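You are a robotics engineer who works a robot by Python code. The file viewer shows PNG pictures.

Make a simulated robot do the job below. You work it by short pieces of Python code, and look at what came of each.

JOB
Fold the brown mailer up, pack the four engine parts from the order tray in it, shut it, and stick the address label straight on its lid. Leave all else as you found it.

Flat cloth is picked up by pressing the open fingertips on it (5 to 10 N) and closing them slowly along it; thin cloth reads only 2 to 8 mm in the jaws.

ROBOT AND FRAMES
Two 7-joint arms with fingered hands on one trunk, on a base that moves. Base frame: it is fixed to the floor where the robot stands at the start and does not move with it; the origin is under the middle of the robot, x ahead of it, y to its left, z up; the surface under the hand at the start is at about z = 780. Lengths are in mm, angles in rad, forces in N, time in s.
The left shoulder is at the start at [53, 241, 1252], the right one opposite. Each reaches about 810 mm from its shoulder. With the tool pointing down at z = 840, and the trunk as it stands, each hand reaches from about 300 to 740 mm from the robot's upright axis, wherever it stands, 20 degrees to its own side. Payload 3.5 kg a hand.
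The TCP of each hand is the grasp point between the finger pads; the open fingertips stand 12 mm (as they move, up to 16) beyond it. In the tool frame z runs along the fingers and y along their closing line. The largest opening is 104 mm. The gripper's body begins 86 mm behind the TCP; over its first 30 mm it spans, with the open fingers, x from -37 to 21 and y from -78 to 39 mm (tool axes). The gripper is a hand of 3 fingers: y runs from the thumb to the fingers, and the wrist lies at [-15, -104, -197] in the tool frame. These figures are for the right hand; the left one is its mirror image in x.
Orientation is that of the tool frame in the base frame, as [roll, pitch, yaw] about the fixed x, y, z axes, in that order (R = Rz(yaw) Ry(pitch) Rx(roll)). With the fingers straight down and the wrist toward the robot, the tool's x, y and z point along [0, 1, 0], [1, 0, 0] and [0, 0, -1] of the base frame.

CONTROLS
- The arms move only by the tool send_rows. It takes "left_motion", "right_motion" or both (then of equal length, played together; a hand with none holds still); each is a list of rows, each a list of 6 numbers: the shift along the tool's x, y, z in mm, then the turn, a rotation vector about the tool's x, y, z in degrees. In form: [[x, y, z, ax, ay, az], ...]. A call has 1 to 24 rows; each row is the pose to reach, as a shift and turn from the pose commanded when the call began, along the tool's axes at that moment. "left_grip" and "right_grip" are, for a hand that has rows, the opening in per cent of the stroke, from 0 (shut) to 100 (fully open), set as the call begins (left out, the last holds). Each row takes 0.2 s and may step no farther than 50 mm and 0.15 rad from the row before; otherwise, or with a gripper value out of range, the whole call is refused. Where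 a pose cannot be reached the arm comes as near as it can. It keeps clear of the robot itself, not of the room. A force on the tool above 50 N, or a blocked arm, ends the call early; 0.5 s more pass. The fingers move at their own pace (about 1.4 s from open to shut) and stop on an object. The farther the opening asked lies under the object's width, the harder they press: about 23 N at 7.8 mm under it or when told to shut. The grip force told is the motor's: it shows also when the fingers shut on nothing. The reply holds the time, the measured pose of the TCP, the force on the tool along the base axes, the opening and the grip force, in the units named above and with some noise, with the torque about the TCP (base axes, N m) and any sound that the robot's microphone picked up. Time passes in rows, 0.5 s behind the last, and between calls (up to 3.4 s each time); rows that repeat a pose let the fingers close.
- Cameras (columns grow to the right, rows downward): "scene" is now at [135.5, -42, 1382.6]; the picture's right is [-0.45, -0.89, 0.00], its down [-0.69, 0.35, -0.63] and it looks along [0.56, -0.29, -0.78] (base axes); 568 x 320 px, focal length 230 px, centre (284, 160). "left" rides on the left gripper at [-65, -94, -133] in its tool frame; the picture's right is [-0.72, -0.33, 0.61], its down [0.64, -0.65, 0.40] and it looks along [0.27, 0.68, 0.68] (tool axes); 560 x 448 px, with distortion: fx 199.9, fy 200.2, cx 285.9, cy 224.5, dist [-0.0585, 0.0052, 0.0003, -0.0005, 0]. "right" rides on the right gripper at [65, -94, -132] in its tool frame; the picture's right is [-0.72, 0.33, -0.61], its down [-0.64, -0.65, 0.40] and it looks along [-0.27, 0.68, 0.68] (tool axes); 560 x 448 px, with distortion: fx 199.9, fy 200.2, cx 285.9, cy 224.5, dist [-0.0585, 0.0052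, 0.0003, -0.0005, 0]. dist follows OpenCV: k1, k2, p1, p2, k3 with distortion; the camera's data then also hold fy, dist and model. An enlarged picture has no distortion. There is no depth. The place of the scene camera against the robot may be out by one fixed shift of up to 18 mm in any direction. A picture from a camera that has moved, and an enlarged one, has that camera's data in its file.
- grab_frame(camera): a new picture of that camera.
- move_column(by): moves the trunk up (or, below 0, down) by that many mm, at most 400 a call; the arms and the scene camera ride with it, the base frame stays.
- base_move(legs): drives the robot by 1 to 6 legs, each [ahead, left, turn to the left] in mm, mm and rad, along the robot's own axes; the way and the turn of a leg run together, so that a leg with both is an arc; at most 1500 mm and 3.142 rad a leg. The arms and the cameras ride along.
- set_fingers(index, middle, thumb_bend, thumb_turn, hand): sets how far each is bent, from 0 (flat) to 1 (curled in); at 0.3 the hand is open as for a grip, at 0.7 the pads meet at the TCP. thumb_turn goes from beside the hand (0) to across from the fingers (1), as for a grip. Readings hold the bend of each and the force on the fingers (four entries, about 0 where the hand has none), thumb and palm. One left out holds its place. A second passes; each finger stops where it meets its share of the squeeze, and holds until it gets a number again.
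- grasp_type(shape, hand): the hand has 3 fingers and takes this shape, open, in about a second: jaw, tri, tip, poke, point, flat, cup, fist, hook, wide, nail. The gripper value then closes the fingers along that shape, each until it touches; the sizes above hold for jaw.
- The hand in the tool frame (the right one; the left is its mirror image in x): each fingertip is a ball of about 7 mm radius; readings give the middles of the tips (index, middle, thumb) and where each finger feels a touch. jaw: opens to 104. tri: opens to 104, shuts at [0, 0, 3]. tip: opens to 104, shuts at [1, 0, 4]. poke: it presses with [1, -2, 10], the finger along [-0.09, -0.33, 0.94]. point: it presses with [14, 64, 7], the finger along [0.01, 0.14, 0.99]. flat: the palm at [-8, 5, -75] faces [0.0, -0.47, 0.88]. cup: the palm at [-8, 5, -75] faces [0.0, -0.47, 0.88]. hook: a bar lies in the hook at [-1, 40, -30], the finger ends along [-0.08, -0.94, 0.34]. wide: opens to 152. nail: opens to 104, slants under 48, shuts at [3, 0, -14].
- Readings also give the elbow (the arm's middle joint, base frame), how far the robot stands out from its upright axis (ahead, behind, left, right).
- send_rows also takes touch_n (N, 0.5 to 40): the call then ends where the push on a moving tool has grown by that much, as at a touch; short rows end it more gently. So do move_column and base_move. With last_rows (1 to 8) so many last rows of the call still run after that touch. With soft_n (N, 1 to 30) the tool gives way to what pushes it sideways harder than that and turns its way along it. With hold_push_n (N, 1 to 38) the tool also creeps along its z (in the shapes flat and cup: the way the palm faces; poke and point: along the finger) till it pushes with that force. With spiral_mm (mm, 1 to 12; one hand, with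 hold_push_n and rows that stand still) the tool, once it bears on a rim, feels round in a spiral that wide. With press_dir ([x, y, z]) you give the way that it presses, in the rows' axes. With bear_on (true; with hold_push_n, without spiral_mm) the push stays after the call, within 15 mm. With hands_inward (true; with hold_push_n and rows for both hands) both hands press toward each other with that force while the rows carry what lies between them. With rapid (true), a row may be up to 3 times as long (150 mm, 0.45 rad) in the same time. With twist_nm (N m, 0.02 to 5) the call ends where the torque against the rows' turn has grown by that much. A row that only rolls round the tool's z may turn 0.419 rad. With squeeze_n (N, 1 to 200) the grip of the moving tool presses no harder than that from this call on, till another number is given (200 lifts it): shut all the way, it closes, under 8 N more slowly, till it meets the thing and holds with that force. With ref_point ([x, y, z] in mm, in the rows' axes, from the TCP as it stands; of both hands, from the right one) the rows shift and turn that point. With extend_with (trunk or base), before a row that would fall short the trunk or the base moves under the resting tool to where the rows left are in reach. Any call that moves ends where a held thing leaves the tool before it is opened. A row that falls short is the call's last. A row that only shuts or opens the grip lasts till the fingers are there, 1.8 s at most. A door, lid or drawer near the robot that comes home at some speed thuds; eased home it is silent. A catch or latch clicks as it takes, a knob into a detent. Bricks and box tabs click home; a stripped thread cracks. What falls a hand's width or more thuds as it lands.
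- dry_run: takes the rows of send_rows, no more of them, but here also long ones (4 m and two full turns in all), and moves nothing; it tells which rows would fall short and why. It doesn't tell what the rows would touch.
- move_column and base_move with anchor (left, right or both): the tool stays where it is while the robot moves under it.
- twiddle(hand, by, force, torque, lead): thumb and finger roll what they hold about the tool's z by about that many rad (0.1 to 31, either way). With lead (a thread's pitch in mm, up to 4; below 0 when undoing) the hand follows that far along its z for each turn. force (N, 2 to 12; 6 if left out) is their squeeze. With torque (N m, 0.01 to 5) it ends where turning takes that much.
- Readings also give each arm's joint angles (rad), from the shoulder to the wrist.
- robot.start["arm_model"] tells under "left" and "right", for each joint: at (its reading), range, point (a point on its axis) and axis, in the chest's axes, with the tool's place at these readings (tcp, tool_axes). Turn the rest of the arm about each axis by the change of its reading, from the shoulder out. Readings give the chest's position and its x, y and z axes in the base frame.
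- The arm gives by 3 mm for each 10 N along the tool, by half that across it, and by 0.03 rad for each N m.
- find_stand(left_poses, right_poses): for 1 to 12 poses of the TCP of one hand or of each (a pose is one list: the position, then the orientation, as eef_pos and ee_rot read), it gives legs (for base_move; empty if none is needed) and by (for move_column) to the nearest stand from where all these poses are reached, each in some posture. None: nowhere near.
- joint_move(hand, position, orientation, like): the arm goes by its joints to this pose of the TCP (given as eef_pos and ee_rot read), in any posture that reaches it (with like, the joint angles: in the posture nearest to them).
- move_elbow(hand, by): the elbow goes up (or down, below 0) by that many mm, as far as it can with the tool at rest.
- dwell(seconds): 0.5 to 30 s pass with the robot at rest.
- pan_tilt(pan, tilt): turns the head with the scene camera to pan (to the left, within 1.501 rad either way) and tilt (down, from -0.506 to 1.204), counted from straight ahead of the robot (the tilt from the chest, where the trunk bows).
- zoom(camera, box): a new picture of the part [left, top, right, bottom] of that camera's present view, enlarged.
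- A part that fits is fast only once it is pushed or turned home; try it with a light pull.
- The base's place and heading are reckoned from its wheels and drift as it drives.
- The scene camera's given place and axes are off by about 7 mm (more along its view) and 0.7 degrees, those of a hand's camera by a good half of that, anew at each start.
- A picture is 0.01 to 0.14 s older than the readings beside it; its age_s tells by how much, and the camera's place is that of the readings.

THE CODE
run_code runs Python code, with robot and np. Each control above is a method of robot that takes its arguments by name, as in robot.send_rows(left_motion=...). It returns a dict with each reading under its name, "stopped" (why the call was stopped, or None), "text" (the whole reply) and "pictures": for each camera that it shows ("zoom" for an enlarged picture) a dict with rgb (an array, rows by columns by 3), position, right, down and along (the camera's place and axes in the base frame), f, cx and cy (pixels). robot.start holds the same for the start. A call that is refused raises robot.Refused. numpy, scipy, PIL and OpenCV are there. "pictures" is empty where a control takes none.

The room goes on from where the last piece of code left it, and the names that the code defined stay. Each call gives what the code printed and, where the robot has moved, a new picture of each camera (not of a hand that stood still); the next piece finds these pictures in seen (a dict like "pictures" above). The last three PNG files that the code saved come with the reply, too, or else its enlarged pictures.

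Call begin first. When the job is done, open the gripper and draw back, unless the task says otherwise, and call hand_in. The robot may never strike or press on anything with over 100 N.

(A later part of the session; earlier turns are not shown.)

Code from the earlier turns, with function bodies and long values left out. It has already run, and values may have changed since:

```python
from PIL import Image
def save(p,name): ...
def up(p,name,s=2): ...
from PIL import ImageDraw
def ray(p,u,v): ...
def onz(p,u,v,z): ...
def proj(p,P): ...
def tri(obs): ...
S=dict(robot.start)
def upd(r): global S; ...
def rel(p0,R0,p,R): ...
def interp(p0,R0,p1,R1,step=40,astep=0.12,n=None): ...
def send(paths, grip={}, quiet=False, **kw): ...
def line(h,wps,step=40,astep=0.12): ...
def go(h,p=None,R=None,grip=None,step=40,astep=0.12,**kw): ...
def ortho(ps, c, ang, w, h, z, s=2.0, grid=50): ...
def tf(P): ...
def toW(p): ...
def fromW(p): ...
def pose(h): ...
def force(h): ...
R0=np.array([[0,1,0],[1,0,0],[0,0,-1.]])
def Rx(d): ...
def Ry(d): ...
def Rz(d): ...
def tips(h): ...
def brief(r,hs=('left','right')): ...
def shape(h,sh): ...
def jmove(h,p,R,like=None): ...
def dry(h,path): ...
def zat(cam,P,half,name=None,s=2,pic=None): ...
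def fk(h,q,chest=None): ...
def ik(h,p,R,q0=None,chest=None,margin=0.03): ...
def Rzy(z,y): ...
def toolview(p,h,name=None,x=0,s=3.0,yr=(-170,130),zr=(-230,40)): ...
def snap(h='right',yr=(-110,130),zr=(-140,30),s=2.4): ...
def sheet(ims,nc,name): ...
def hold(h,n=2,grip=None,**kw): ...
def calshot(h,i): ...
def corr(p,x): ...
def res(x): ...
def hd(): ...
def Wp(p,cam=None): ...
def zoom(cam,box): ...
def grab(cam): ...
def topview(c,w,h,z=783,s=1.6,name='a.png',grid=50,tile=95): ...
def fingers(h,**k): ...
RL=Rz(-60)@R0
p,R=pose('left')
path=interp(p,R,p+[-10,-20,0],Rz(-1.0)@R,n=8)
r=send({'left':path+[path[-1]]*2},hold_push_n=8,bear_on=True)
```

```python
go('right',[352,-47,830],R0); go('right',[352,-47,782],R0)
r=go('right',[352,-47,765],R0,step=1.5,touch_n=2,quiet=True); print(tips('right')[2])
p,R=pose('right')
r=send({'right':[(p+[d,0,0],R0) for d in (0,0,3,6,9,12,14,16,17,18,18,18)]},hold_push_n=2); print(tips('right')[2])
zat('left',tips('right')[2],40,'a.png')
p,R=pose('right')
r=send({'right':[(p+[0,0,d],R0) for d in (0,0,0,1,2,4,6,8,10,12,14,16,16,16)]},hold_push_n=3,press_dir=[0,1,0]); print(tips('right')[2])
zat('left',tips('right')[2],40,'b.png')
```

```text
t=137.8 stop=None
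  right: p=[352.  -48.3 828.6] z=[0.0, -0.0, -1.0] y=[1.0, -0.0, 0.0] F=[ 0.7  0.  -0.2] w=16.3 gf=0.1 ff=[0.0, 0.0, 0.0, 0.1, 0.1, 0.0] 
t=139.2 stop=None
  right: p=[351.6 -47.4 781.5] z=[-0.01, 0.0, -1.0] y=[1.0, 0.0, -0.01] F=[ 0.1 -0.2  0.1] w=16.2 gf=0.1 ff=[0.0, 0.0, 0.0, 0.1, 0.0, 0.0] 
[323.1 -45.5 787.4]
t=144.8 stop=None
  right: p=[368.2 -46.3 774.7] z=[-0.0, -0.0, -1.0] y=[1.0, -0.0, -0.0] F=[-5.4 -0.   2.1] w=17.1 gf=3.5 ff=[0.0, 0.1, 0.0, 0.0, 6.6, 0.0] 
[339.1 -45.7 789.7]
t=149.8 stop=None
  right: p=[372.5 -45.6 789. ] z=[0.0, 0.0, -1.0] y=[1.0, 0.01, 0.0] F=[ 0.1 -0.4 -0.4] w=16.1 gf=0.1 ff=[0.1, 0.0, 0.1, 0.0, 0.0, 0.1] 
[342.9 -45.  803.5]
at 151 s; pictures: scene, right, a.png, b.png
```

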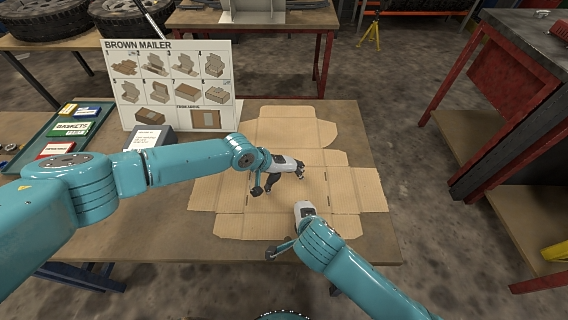

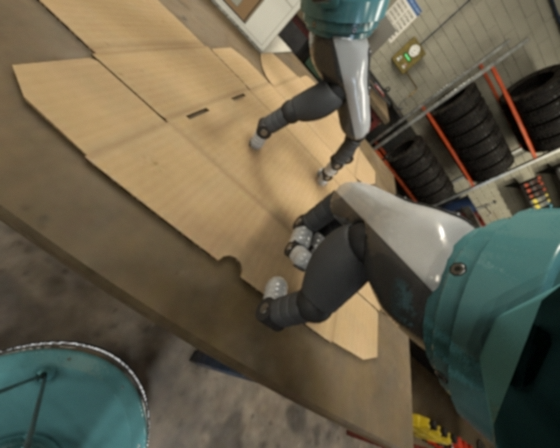

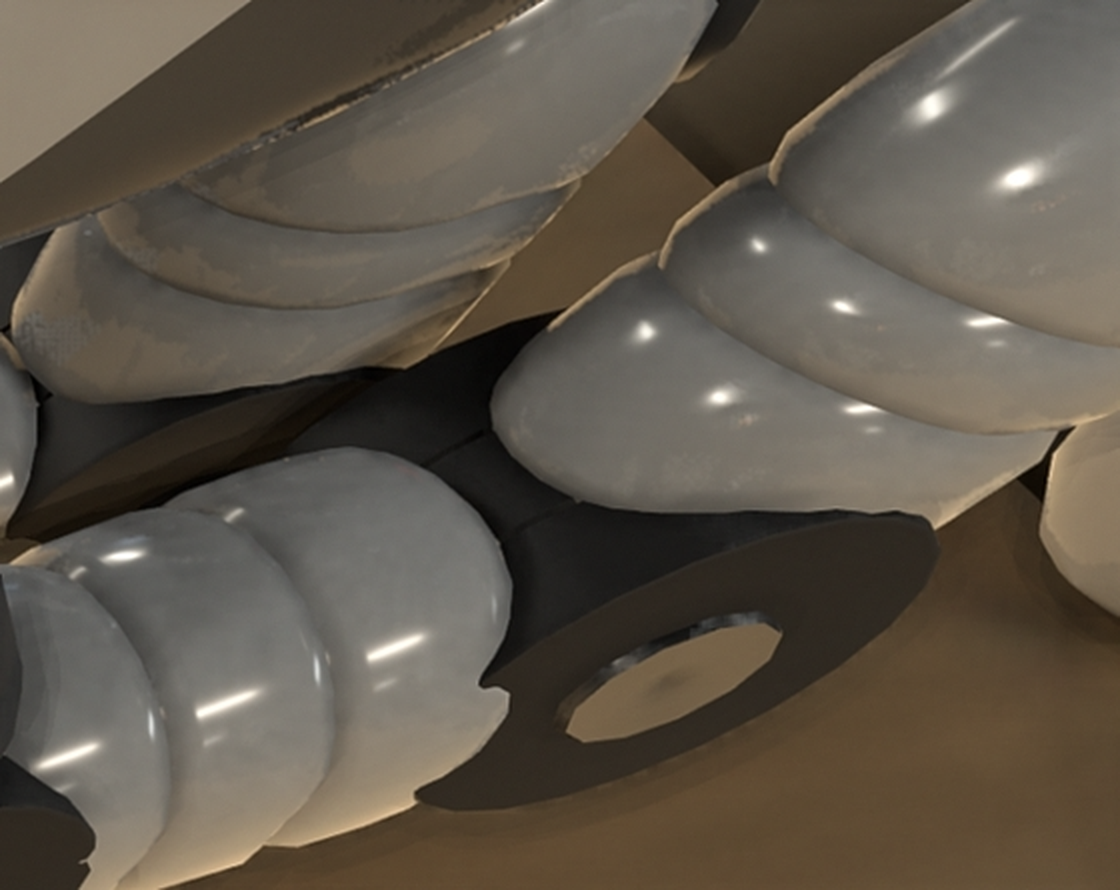

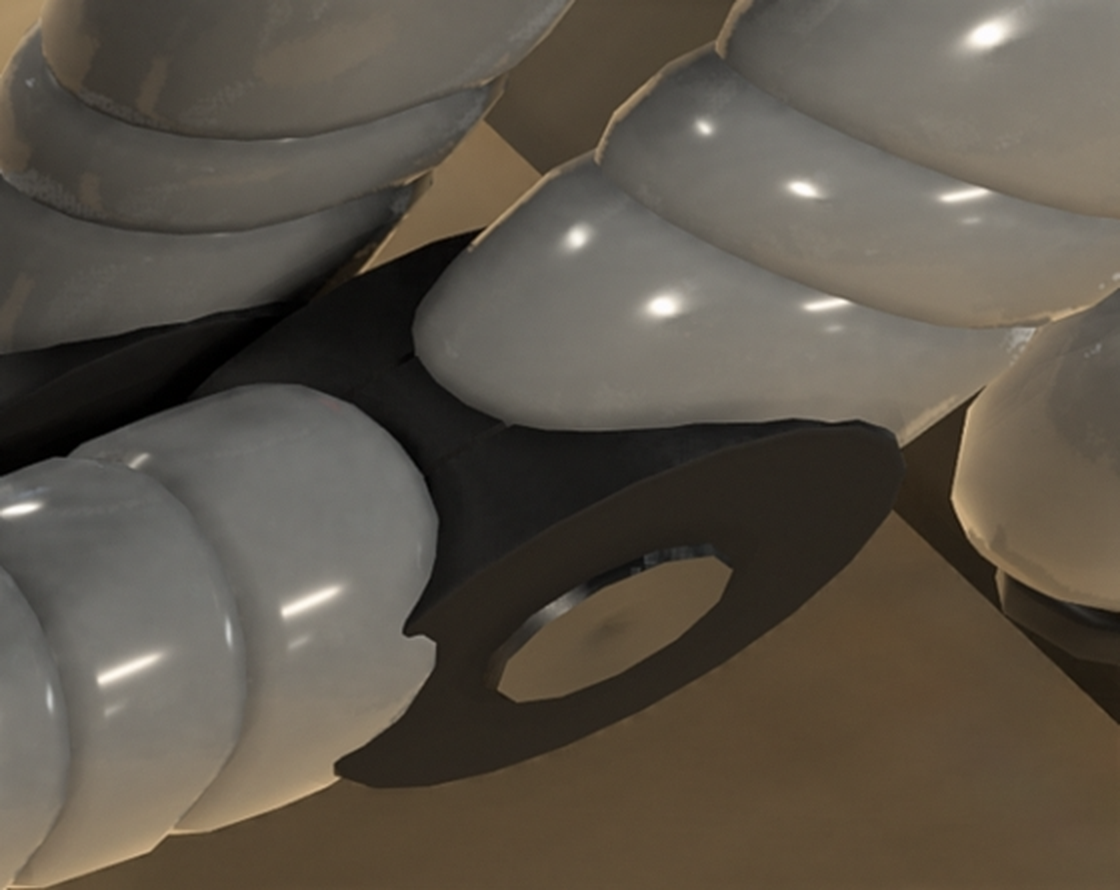

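```python
go('right',[380,-250,900],Rz(20)@R0)
go('left',[510,10,840],RL); shape('left','wide'); hold('left',1,100); print(S['left_fingertips'])
RL=Rz(-65)@R0
go('left',[505,0,800],RL); print(tips('left'))
r=go('left',[505,0,760],RL,step=2,touch_n=2,quiet=True); print(tips('left'))
r=hold('left',5,hold_push_n=4); brief(r,['left']); print(tips('left'))
p,R=pose('left')
path=interp(p,R,p+[-15,-20,0],R,n=6)
r=send({'left':path},hold_push_n=4); print(tips('left'))
im=topview([580,-20],640,660,s=1.2,tile=280)
```

```text
t=156.0 stop=None
  right: p=[ 382.4 -249.8  900.3] z=[-0.01, -0.0, -1.0] y=[0.94, 0.34, -0.01] F=[-0.1  0.5  0. ] w=16.1 gf=0.0 ff=[0.1, 0.1, 0.0, 0.0, 0.1, 0.1] 
t=157.3 stop=None
  left: p=[510.3  10.3 835.7] z=[-0.02, 0.01, -1.0] y=[0.5, -0.87, -0.01] F=[0.9 1.  0.2] w=97.9 gf=0.0 ff=[0.0, 0.0, 0.0, 0.0, 0.0, 0.0] 
[[-6.5, 82.0, -15.0], [11.3, 83.9, -13.2], [-0.2, -82.6, -14.8]]
t=159.4 stop=None
  left: p=[503.5   1.1 800.5] z=[0.01, -0.0, -1.0] y=[0.42, -0.91, 0.0] F=[ 0.4 -0.4  0.2] w=151.7 gf=0.0 ff=[0.0, 0.0, 0.0, 0.0, 0.0, 0.0] 
[[533.5 -76.3 816.1]
 [548.6 -69.3 814.1]
 [468.2  75.9 815. ]]
[[533.8 -78.2 791.7]
 [548.4 -71.2 790.1]
 [469.   74.4 792.7]]
t=164.0 stop=None
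  left: p=[503.7  -0.3 775.4] z=[0.01, -0.0, -1.0] y=[0.42, -0.91, 0.01] F=[-1.   0.7  3.8] w=152.2 gf=0.1 ff=[0.1, 3.4, 0.0, 0.0, 0.1, 0.0] 
[[533.4 -77.7 791.1]
 [548.1 -70.8 789.6]
 [469.   75.  791.4]]
t=165.6 stop=None
  left: p=[492.4 -19.3 776.6] z=[0.0, -0.01, -1.0] y=[0.43, -0.9, 0.01] F=[1.  1.1 2.9] w=152.2 gf=0.0 ff=[0.0, 3.4, 0.0, 0.1, 0.1, 0.0] 
[[523.  -96.4 792.4]
 [537.7 -89.5 790.6]
 [457.   55.7 792.6]]
at 166 s; pictures: scene, right, left, a.png
```

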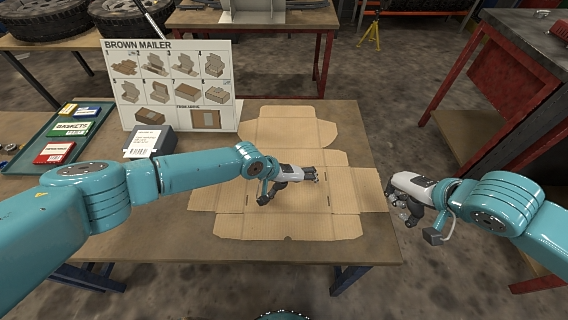

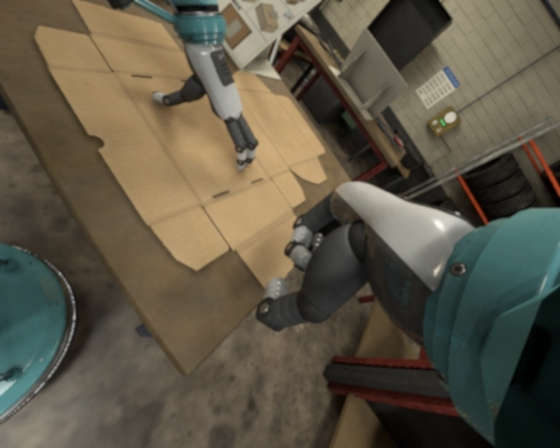

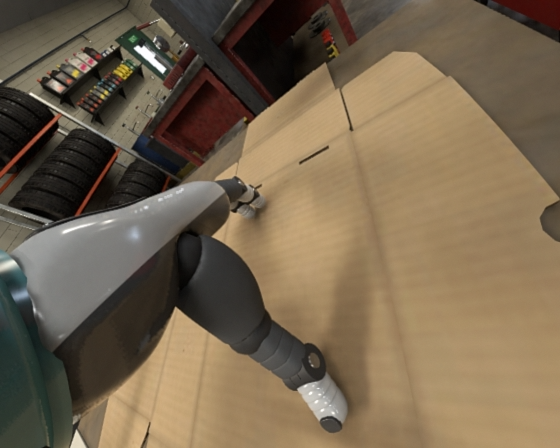

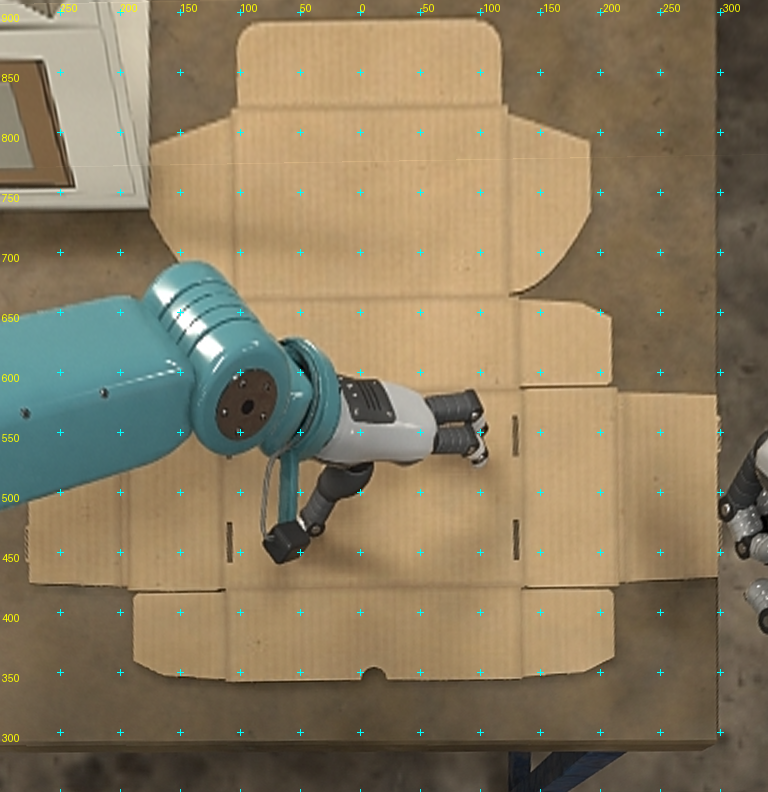

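```python
def tipoff(h,i): return np.array(S[h+'_fingertips'][i],float)
def at(h,i,T,R): return np.array(T,float)-R@tipoff(h,i)
go('left',[450,150,880],Rz(-30)@R0)
shape('left','flat'); shape('right','flat')
RL=Rz(-30)@R0; RR=Rz(30)@R0
print(S['left_fingertips'],S['right_fingertips'])
send({'left':line('left',[(at('left',1,[600,70,830],RL),RL),(at('left',1,[600,70,797],RL),RL)]),'right':line('right',[(at('right',1,[600,-90,850],RR),RR),(at('right',1,[600,-90,797],RR),RR)])})
r=send({'left':[pose('left')]*8,'right':[pose('right')]*8},hold_push_n=3)
print(tips('left')[1],tips('right')[1])
def drag(d,n=6,F=3):
    ps={}
    for h in('left','right'):
        p,R=pose(h); ps[h]=interp(p,R,p+np.array(d[h] if isinstance(d,dict) else d,float),R,n=n)
    return send(ps,hold_push_n=F)
drag([-15,-20,0]); print(tips('left')[1],tips('right')[1])
im=topview([580,-20],640,660,s=1.2,tile=280)
```

```text
t=167.3 stop=None
  left: p=[448.6 148.4 880.9] z=[-0.01, 0.01, -1.0] y=[0.86, -0.5, -0.01] F=[ 0.1  0.  -0.1] w=152.2 gf=0.1 ff=[0.0, 0.0, 0.1, 0.1, 0.0, 0.1] 
[[-12.2, 95.8, -25.3], [11.6, 106.1, -19.0], [-39.8, 55.6, -47.8]] [[10.8, 91.6, -19.1], [-11.0, 99.8, -13.4], [48.3, 51.9, -46.0]]
t=171.1 stop=None
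  left: p=[503.4 111.2 776.8] z=[-0.0, 0.0, -1.0] y=[0.86, -0.5, -0.0] F=[-0.5  0.6 -1.7] w=95.8 gf=0.0 ff=[0.0, 0.0, 0.0, 0.0, 0.0, 0.0]
  right: p=[ 510.  -132.9  783.6] z=[0.0, -0.0, -1.0] y=[0.87, 0.5, 0.0] F=[ 0.   0.  -0.3] w=0.1 gf=0.2 ff=[0.0, 0.0, 0.0, 0.0, 0.0, 0.1] 
t=173.2 stop=None
  left: p=[498.8 114.1 768.6] z=[0.0, 0.0, -1.0] y=[0.86, -0.5, 0.0] F=[0.9 0.5 1. ] w=95.8 gf=0.0 ff=[0.1, 0.8, 0.0, 0.0, 0.0, 0.1]
  right: p=[ 506.6 -134.1  774.9] z=[0.0, -0.0, -1.0] y=[0.87, 0.5, 0.0] F=[0.4 0.3 0. ] w=0.1 gf=0.1 ff=[0.0, 0.0, 0.0, 0.0, 0.0, 0.1] 
[597.2  70.1 789.2] [603.9 -90.4 796.2]
t=175.0 stop=None
  left: p=[481.9  94.8 768.2] z=[0.01, -0.0, -1.0] y=[0.87, -0.5, 0.01] F=[0.7 2.1 3.5] w=95.8 gf=0.1 ff=[0.1, 3.3, 0.0, 0.1, 0.0, 0.1]
  right: p=[ 487.8 -154.9  768.1] z=[0.01, -0.0, -1.0] y=[0.87, 0.5, 0.0] F=[0.4 0.2 0.4] w=0.1 gf=0.0 ff=[0.0, 0.9, 0.0, 0.0, 0.1, 0.1] 
[578.8  51.2 787.4] [ 585.8 -111.3  790.4]
at 175 s; pictures: scene, right, left, a.png
```

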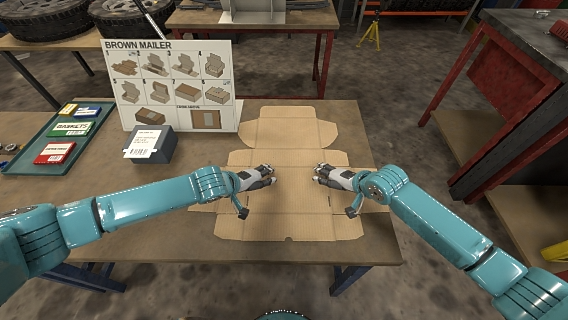

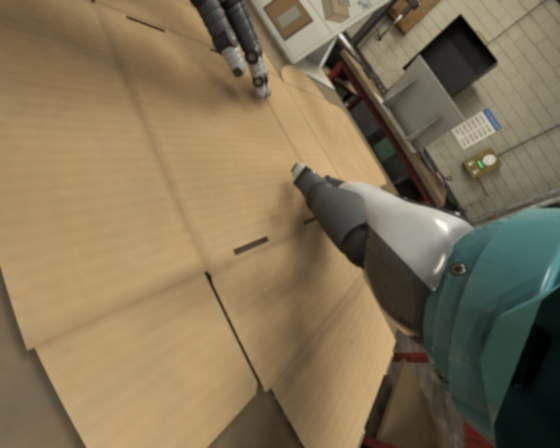

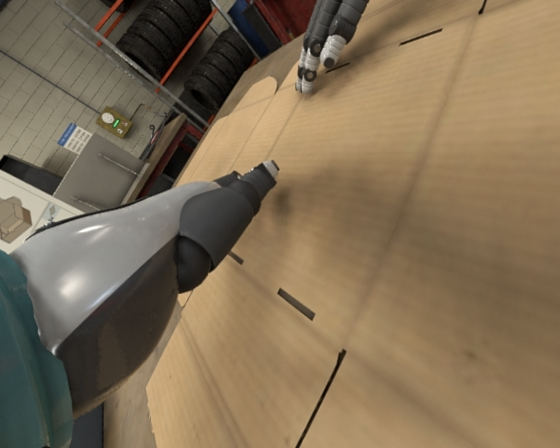

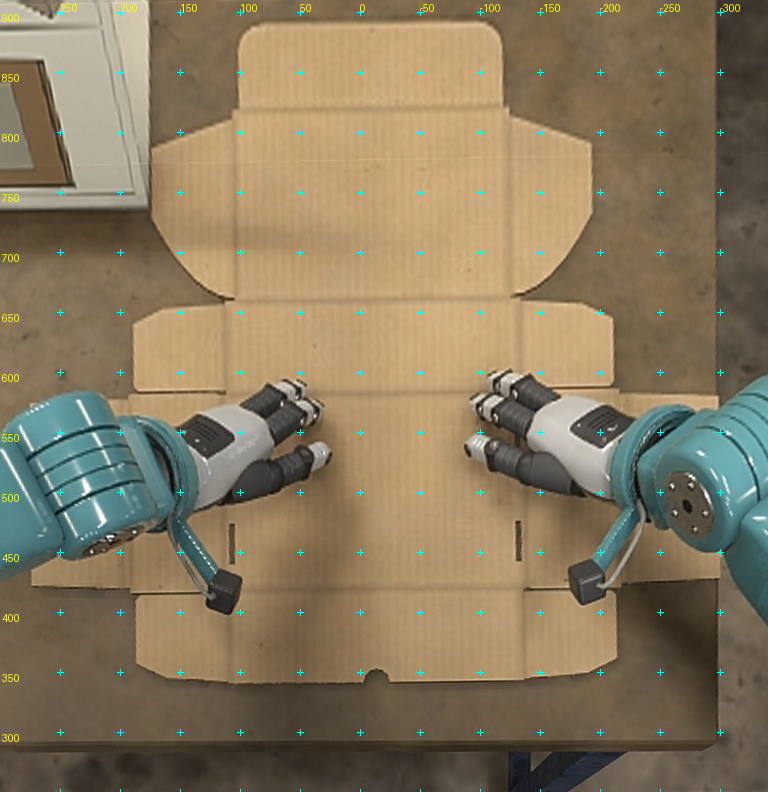

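```python
send({h:line(h,[(pose(h)[0]+[0,0,70],None)]) for h in('left','right')},quiet=True)
for h in('left','right'): shape(h,'nail')
RN=Ry(8)@R0
send({'left':line('left',[([565,225,850],RN)]),'right':line('right',[([565,-250,850],RN)])},{'left':40,'right':40})
hold('left',2); print(S['left_fingertips'],S['right_fingertips'])
send({'left':line('left',[(at('left',0,[598,225,797],RN),RN)],step=15),'right':line('right',[(at('right',0,[598,-250,797],RN),RN)],step=15)})
for h in('left','right'):
    p,R=pose(h); r=go(h,p+[0,0,-15],RN,step=1.5,touch_n=2,quiet=True); print(h,r['stopped'] is not None,tips(h)[0],tips(h)[2])
drag([-30,0,0],n=10,F=1.5); print(tips('left')[0],tips('right')[0])
im=topview([560,-20],640,660,s=1.2,tile=280)
```

```text
t=179.3 stop=None
  left: p=[565.7 225.3 849.3] z=[-0.14, -0.01, -0.99] y=[0.99, 0.0, -0.14] F=[-0.2 -0.2  0.1] w=41.3 gf=0.2 ff=[0.1, 0.0, 0.0, 0.0, 0.0, 0.0]
  right: p=[ 567.8 -250.7  853.2] z=[-0.14, 0.0, -0.99] y=[0.99, 0.01, -0.14] F=[-0.5 -0.3 -0.2] w=40.8 gf=0.0 ff=[0.0, 0.0, 0.0, 0.0, 0.1, 0.0] 
[[-1.7, 28.2, -13.6], [9.5, -2.6, -48.1], [-1.6, -28.8, -14.8]] [[1.2, 28.1, -14.0], [-9.0, -4.3, -47.0], [0.4, -27.8, -14.2]]
t=181.3 stop=None
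  left: p=[567.8 227.8 788.4] z=[-0.14, 0.0, -0.99] y=[0.99, 0.0, -0.14] F=[ 0.6 -0.8  0.8] w=41.6 gf=0.2 ff=[0.1, 0.1, 0.0, 0.1, 0.1, 0.0]
  right: p=[ 568.5 -251.4  785.8] z=[-0.14, -0.0, -0.99] y=[0.99, -0.0, -0.14] F=[ 1.2 -0.9 -0.5] w=41.4 gf=0.1 ff=[0.0, 0.0, 0.0, 0.0, 0.1, 0.0] 
left True [599.3 225.6 785.9] [543.  225.7 794.9]
right True [ 599.  -251.6  786.3] [ 543.7 -252.1  794.2]
t=188.6 stop=None
  left: p=[538.5 227.8 776.8] z=[-0.14, -0.0, -0.99] y=[0.99, 0.0, -0.14] F=[ 0.3 -0.3  1.8] w=41.7 gf=0.1 ff=[0.6, 0.1, 0.1, 0.0, 0.0, 0.0]
  right: p=[ 538.4 -251.5  777.6] z=[-0.14, -0.0, -0.99] y=[0.99, -0.0, -0.14] F=[-0.9  0.1  1.4] w=41.6 gf=0.1 ff=[0.8, 0.0, 0.0, 0.0, 0.0, 0.1] 
[568.3 226.2 786.4] [ 568.1 -250.4  787.6]
at 189 s; pictures: scene, right, left, a.png
```

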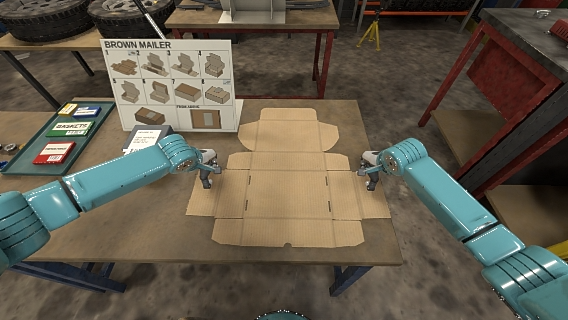

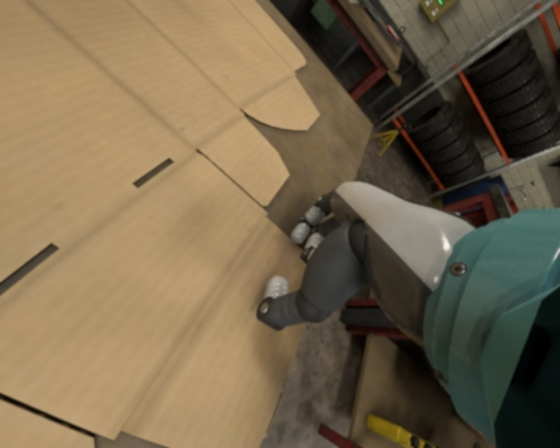

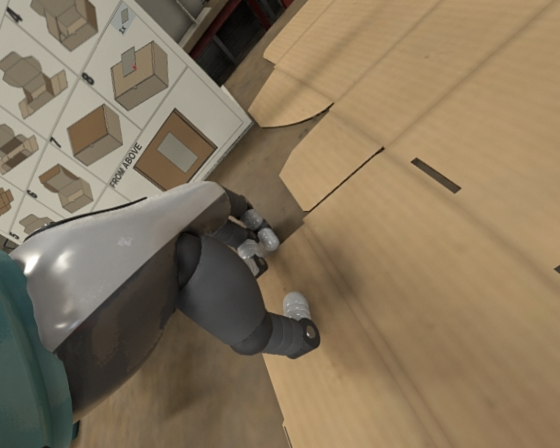

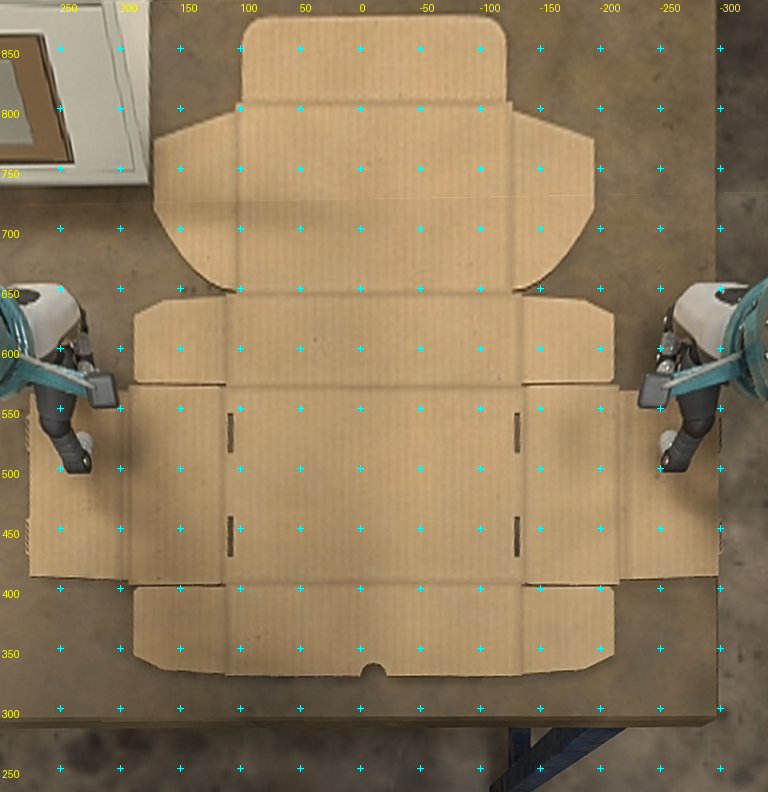

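```python
drag([-60,0,0],n=15,F=1.5)
r=upd(robot.base_move(legs=[[-150,0,0]],anchor='both')); brief(r); print(toW(list(S['robot x, y, heading'][:2])+[0]),S['robot x, y, heading'])
drag([-88,0,0],n=22,F=1.5); print(tips('left')[0],tips('right')[0])
send({h:line(h,[(pose(h)[0]+[6,0,3],None),(pose(h)[0]+[6,0,60],None)]) for h in('left','right')},quiet=True)
im=topview([420,-20],640,660,s=1.2,tile=280)
```

```text
t=192.3 stop=None
  left: p=[480.2 227.  777.1] z=[-0.14, -0.0, -0.99] y=[0.99, -0.0, -0.14] F=[ 1.5 -0.1  1.5] w=42.9 gf=0.1 ff=[2.0, 0.0, 0.0, 0.0, 0.0, 0.0]
  right: p=[ 478.  -251.6  776.9] z=[-0.14, -0.0, -0.99] y=[0.99, -0.0, -0.14] F=[0.3 0.4 1.5] w=41.7 gf=0.1 ff=[2.3, 0.1, 0.1, 0.0, 0.0, 0.0] 
t=195.8 stop=None
  left: p=[480.5 228.2 777.6] z=[-0.14, -0.0, -0.99] y=[0.99, -0.0, -0.14] F=[-1.2  0.2  1.7] w=41.5 gf=0.0 ff=[2.2, 0.0, 0.1, 0.1, 0.1, 0.1]
  right: p=[ 478.  -251.3  777.1] z=[-0.14, 0.0, -0.99] y=[0.99, -0.0, -0.14] F=[ 1.5 -0.7  2.1] w=41.4 gf=0.1 ff=[2.4, 0.0, 0.0, 0.0, 0.0, 0.0] 
[-144.9   -3.6    0. ] [-66.2, -184.7, -0.288]
t=200.8 stop=None
  left: p=[392.  227.6 776.8] z=[-0.14, -0.0, -0.99] y=[0.99, -0.0, -0.14] F=[0.6 0.7 1.4] w=41.8 gf=0.1 ff=[1.4, 0.1, 0.0, 0.1, 0.1, 0.0]
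  right: p=[ 391.5 -251.8  776.4] z=[-0.13, -0.0, -0.99] y=[0.99, -0.0, -0.13] F=[ 1.  -0.2  2.2] w=42.6 gf=0.1 ff=[1.6, 0.0, 0.1, 0.1, 0.1, 0.0] 
[421.9 226.7 787.2] [ 421.2 -250.7  786.5]
at 202 s; pictures: scene, right, left, a.png
```

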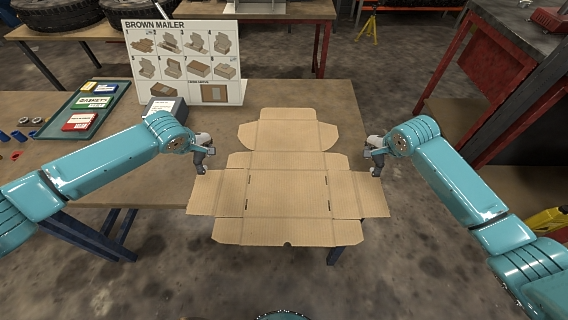

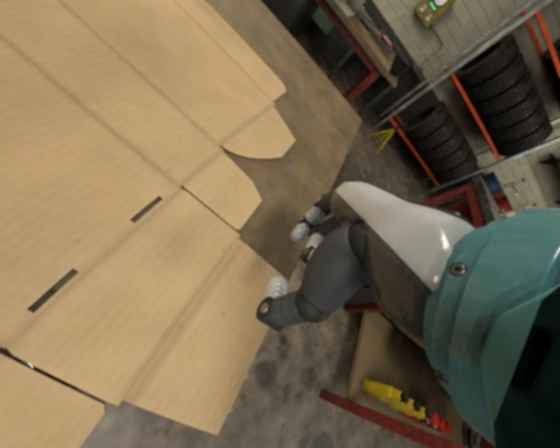

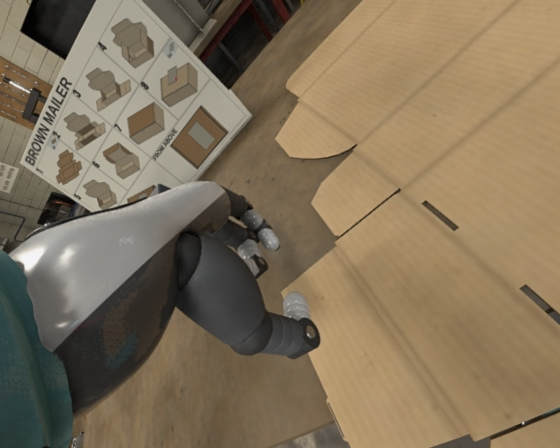

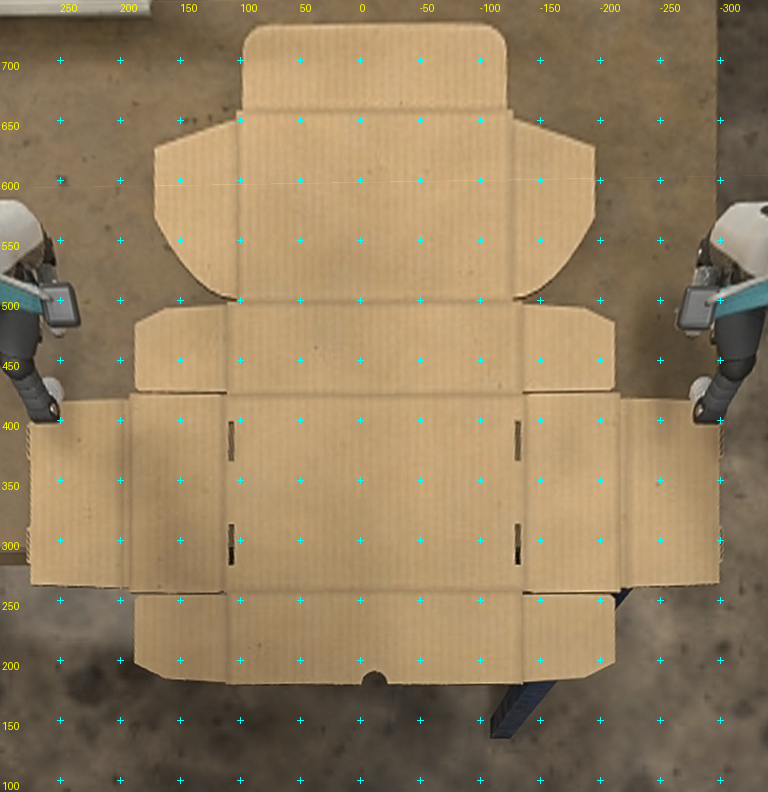

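```python
BX=dict(c=np.array([339.5,-11.5,782.5]),yaw=0.0)
def BR(): return Rz(BX['yaw'])
def B(p): return BX['c']+BR()@np.array(p,float)
def T4(R=np.eye(3),t=(0,0,0)):
    M=np.eye(4); M[:3,:3]=R; M[:3,3]=t; return M
def panels(A):
    g=lambda k:A.get(k,0); out={}
    M0=T4(BR(),BX['c'])
    def add(n,M,poly): out[n]=(M,np.array([(M@[a,b,0,1])[:3] for a,b in poly]))
    add('base',M0,[(-82,-125),(82,-125),(82,125),(-82,125)])
    MF=M0@T4(Ry(g('F')),(-82,0,0)); add('F',MF,[(0,-123),(-77,-123),(-77,-10.5),(-66.5,0),(-77,10.5),(-77,123),(0,123)])
    MB=M0@T4(Ry(-g('B')),(82,0,0)); add('B',MB,[(0,-123),(77.5,-123),(77.5,123),(0,123)])
    ML=MB@T4(Ry(-g('Lid')),(77.5,0,0)); add('Lid',ML,[(0,-115),(159,-115),(159,115),(0,115)])
    MT=ML@T4(Ry(-g('T')),(159,0,0)); add('T',MT,[(0,-110),(52,-110),(66,-104),(72,-90),(72,90),(66,104),(52,110),(0,110)])
    for s,n in((1,'L'),(-1,'R')):
        ear=[(3,0),(3,73),(6.5,77),(60,77),(72,53),(75.5,0)]
        add('F'+n,MF@T4(Rx(s*g('F'+n)),(0,s*123,0)),[(-a,s*b) for a,b in ear])
        add('B'+n,MB@T4(Rx(s*g('B'+n)),(0,s*123,0)),[(a,s*b) for a,b in ear])
        add('D'+n,ML@T4(Rx(s*g('D'+n)),(0,s*115,0)),[(a,s*b) for a,b in[(2,0),(9,21),(33,46),(70,68.5),(129,68.5),(152,0)]])
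        MS=M0@T4(Rx(s*g('S'+n)),(0,s*125,0)); add('S'+n,MS,[(-82.5,0),(82.5,0),(82.5,s*79.3),(-82.5,s*79.3)])
        MG=MS@T4(Rx(s*g('I'+n)/2),(0,s*79.3,0))
        add('I'+n,MG@T4(Rx(s*g('I'+n)/2),(0,s*5.7,0)),[(-78.5,0),(78.5,0),(76,s*76.6),(-76,s*76.6)])
    return out
def overlay(p,A,name=None,s=2,which=None):
    im=Image.fromarray(np.asarray(p['rgb']).astype(np.uint8)); im=im.resize((int(im.width*s),int(im.height*s)),Image.LANCZOS); d=ImageDraw.Draw(im)
    for n,(M,poly) in panels(A).items():
        if which and n not in which: continue
        for i in range(len(poly)):
            L=np.linspace(poly[i],poly[(i+1)%len(poly)],8)
            if ((L-p['position'])@p['along']).min()<20: continue
            uv=proj(p,L)*s; d.line([tuple(x) for x in uv],fill=(0,255,0),width=1)
    if name: im.save(name)
    return im
def thumbhook(h):
    shape(h,'nail'); hold(h,1,40); upd(robot.set_fingers(hand=h,index=0.92))
def press(h,T,R,F=10,above=25):
    go(h,at(h,0,np.array(T)+[0,0,8+above],R),R,quiet=True); go(h,at(h,0,np.array(T)+[0,0,11],R),R,step=12,quiet=True)
    r=hold(h,6,hold_push_n=F,bear_on=True); print('press',h,tips(h)[0],force(h))
shape('left','poke'); thumbhook('right')
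RL=Rz(-50)@R0
go('left',at('left',0,B([0,60,70]),RL),RL); press('left',B([0,60,0]),RL,12)
def ballF(a,r,y,off=10):
    a=np.radians(a); return B(np.array([-82,y,0])+r*np.array([-np.cos(a),0,np.sin(a)])-off*np.array([np.sin(a),0,np.cos(a)]))
y=-50
send({'right':line('right',[(at('right',2,ballF(0,100,y)+[0,0,80],R0),R0),(at('right',2,ballF(0,100,y,16),R0),R0),(at('right',2,ballF(0,70,y,16),R0),R0)],step=25)})
for a0,a1 in((0,10),(10,20),(20,40),(40,60)):
    path=[(at('right',2,ballF(a,np.interp(a,[0,20,60],[70,70,62]),y),R0),R0) for a in np.linspace(a0,a1,5)]
    r=send({'right':path+[path[-1]]*3},quiet=True); print(a1,force('right'),S['right_finger forces'],tips('right')[2]-ballF(a1,np.interp(a1,[0,20,60],[70,70,62]),y))
overlay(zoom('scene',[170,120,410,280]),dict(F=60),'a.png')
```

```text
t=210.1 stop=None
  left: p=[338.8  50.7 854.8] z=[-0.0, 0.0, -1.0] y=[0.64, -0.77, -0.0] F=[ 0.5 -0.7  0. ] w=0.1 gf=0.2 ff=[0.1, 0.1, 0.0, 0.0, 0.1, 0.0] 
press left [340.5  49.  791.3] [ 2.  -2.1 12.8]
t=217.1 stop=None
  right: p=[214.9 -62.2 754.9] z=[0.01, -0.0, -1.0] y=[1.0, -0.0, 0.01] F=[-6.7 -1.3  7.2] w=17.5 gf=5.1 ff=[0.0, 7.5, 0.0, 0.0, 3.1, 0.0] 
10 [-2.3 -0.9  2.5] [0.1, 0.0, 0.1, 0.0, 4.1, 0.0] [ -0.6  -1.3 -11.8]
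20 [-3.8 -0.9 -0.8] [0.1, 0.1, 0.0, 0.1, 4.3, 0.1] [-3.  -1.  -2.7]
40 [-0.2  0.  -0.1] [0.0, 0.0, 0.0, 0.0, 0.0, 0.0] [3.9 1.2 4.8]
60 [ 0.6 -0.6  0.1] [0.0, 0.1, 0.0, 0.1, 0.1, 0.0] [ 0.6 -0.4 -0.5]
at 224 s; pictures: scene, right, left, a.png
```

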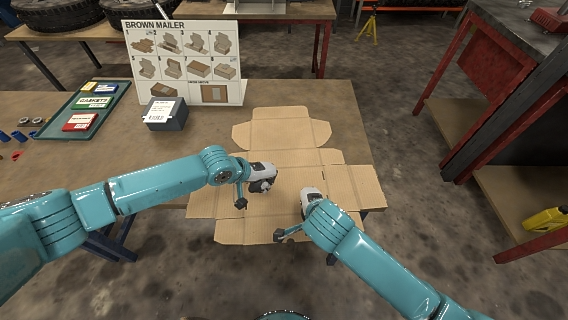

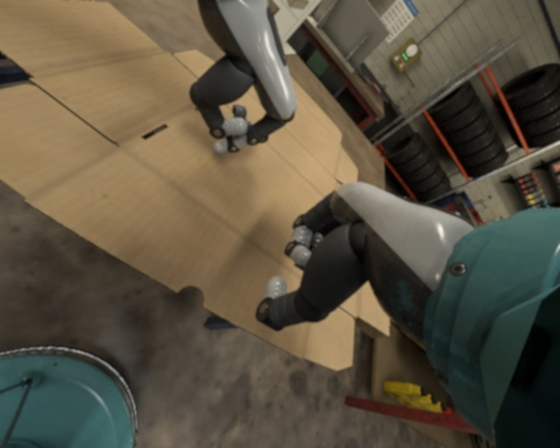

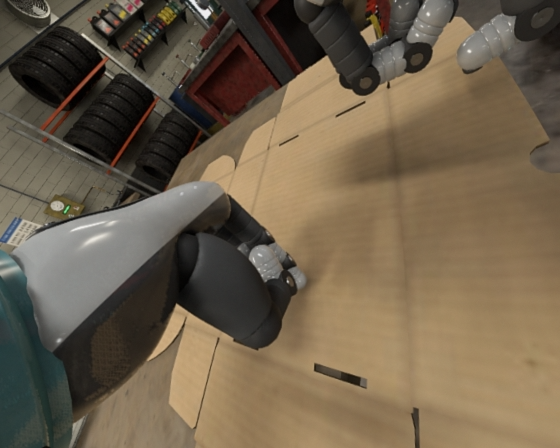

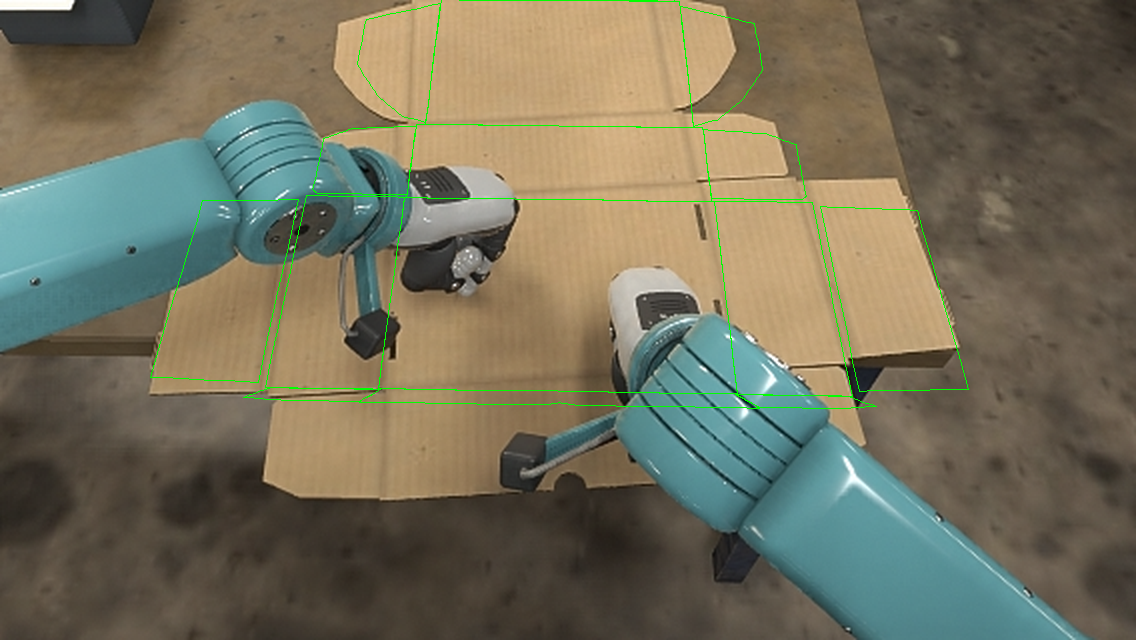

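```python
go('right',[260,-330,900],Rz(20)@R0)
im=topview([400,-20],640,560,s=1.6,tile=190)
for yaw in (0,20,35):
    R=Rz(yaw)@Ry(-30)@R0
    print(yaw,[np.round(x,2).tolist() for x in ik('right',at('right',2,[170,-50,765],R),R)])
```

```text
t=226.4 stop=None
  right: p=[ 261.  -331.3  900.8] z=[0.0, 0.0, -1.0] y=[0.94, 0.34, 0.0] F=[ 0.2  0.7 -0.5] w=17.0 gf=0.0 ff=[0.0, 0.0, 0.0, 0.1, 0.0, 0.0] 
0 [[-0.02, 0.31, -1.07, 1.74, -1.16, -1.08, 1.54], 0.01, 0.01]
20 [[-0.44, -0.08, -0.33, 1.81, -0.07, -0.16, -0.18], 0.01, 0.01]
35 [[-0.27, 0.25, -0.54, 1.82, 0.09, -0.21, -0.07], 0.01, 0.0]
at 226 s; pictures: scene, right, a.png
```

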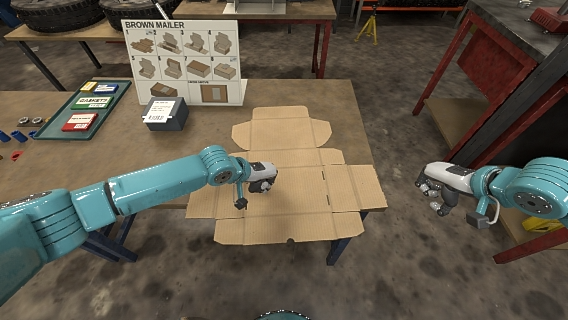

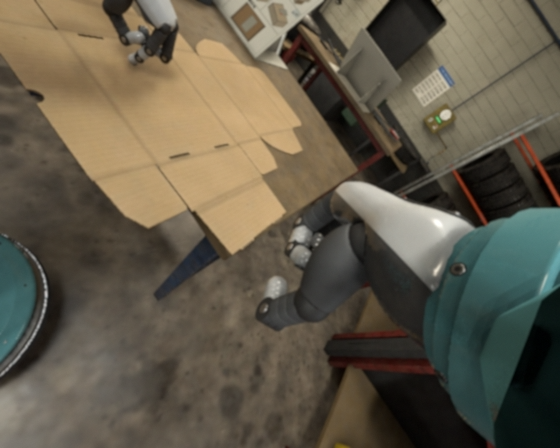

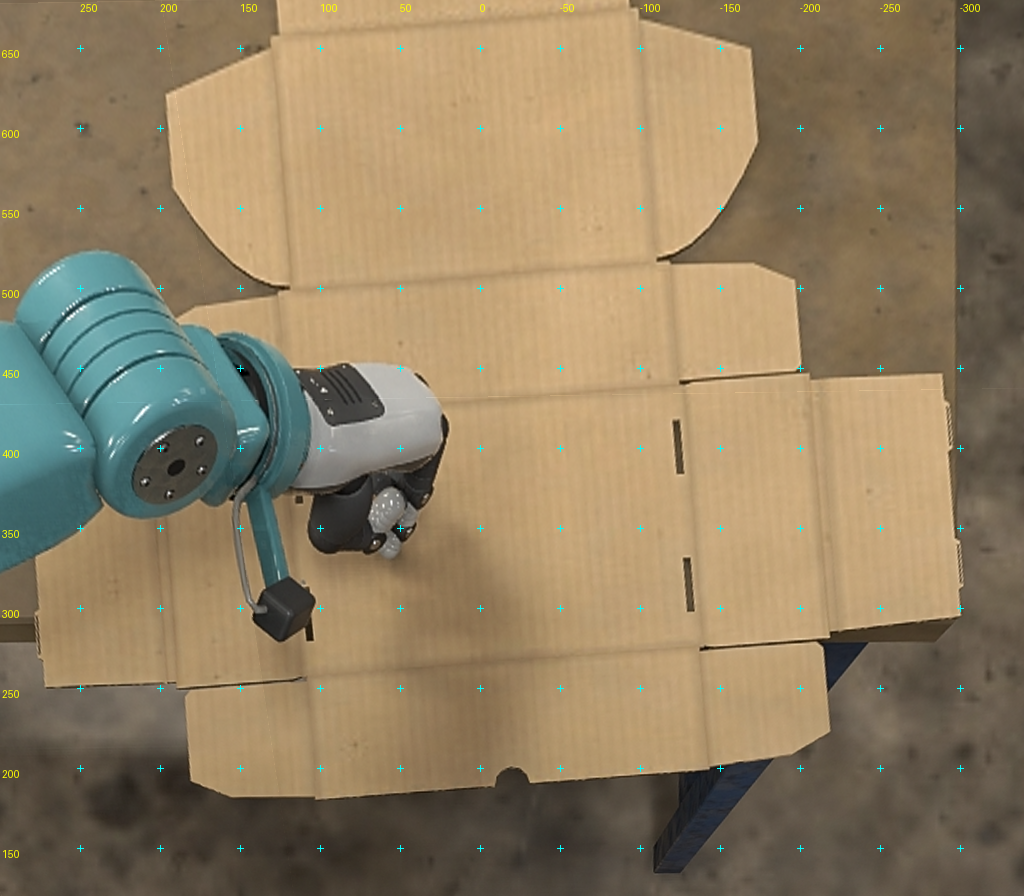

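```python
BX=dict(c=np.array([348.7,-7.2,782.5]),yaw=4.45)
RT=BR()@Rz(10)@Ry(-30)@R0
TH={'right':np.array([1.1,-28.8,-15.1]),'left':np.array([-1.6,-28.8,-14.8])}
def th(h,T,R): return (np.array(T,float)-R@TH[h],R)
print(tipoff('right',2))
y=-45
send({'right':line('right',[th('right',ballF(0,110,y)+[0,0,70],RT),th('right',ballF(0,105,y,15),RT)],step=25)})
hold('right',2)
r=send({'right':line('right',[th('right',ballF(0,68,y,15),RT)],step=6)},touch_n=2)
print(tips('right')[2],ballF(0,68,y,15))
zat('right',tips('right')[2],100,'a.png'); zat('left',tips('right')[2],60,'b.png')
```

```text
[  0.8 -28.9 -14.8]
t=230.1 stop=None
  right: p=[196.7 -58.2 766.6] z=[0.48, 0.12, -0.87] y=[0.84, 0.22, 0.49] F=[0.3 0.7 0.4] w=16.9 gf=0.2 ff=[0.1, 0.0, 0.1, 0.1, 0.0, 0.0] 
t=232.6 stop=None
  right: p=[234.1 -56.6 769.5] z=[0.49, 0.13, -0.86] y=[0.84, 0.22, 0.5] F=[-0.2  1.   0. ] w=16.9 gf=0.0 ff=[0.0, 0.1, 0.1, 0.1, 0.1, 0.0] 
[202.5 -64.2 767.7] [202.6 -63.7 767.5]
at 233 s; pictures: scene, right, a.png, b.png
```

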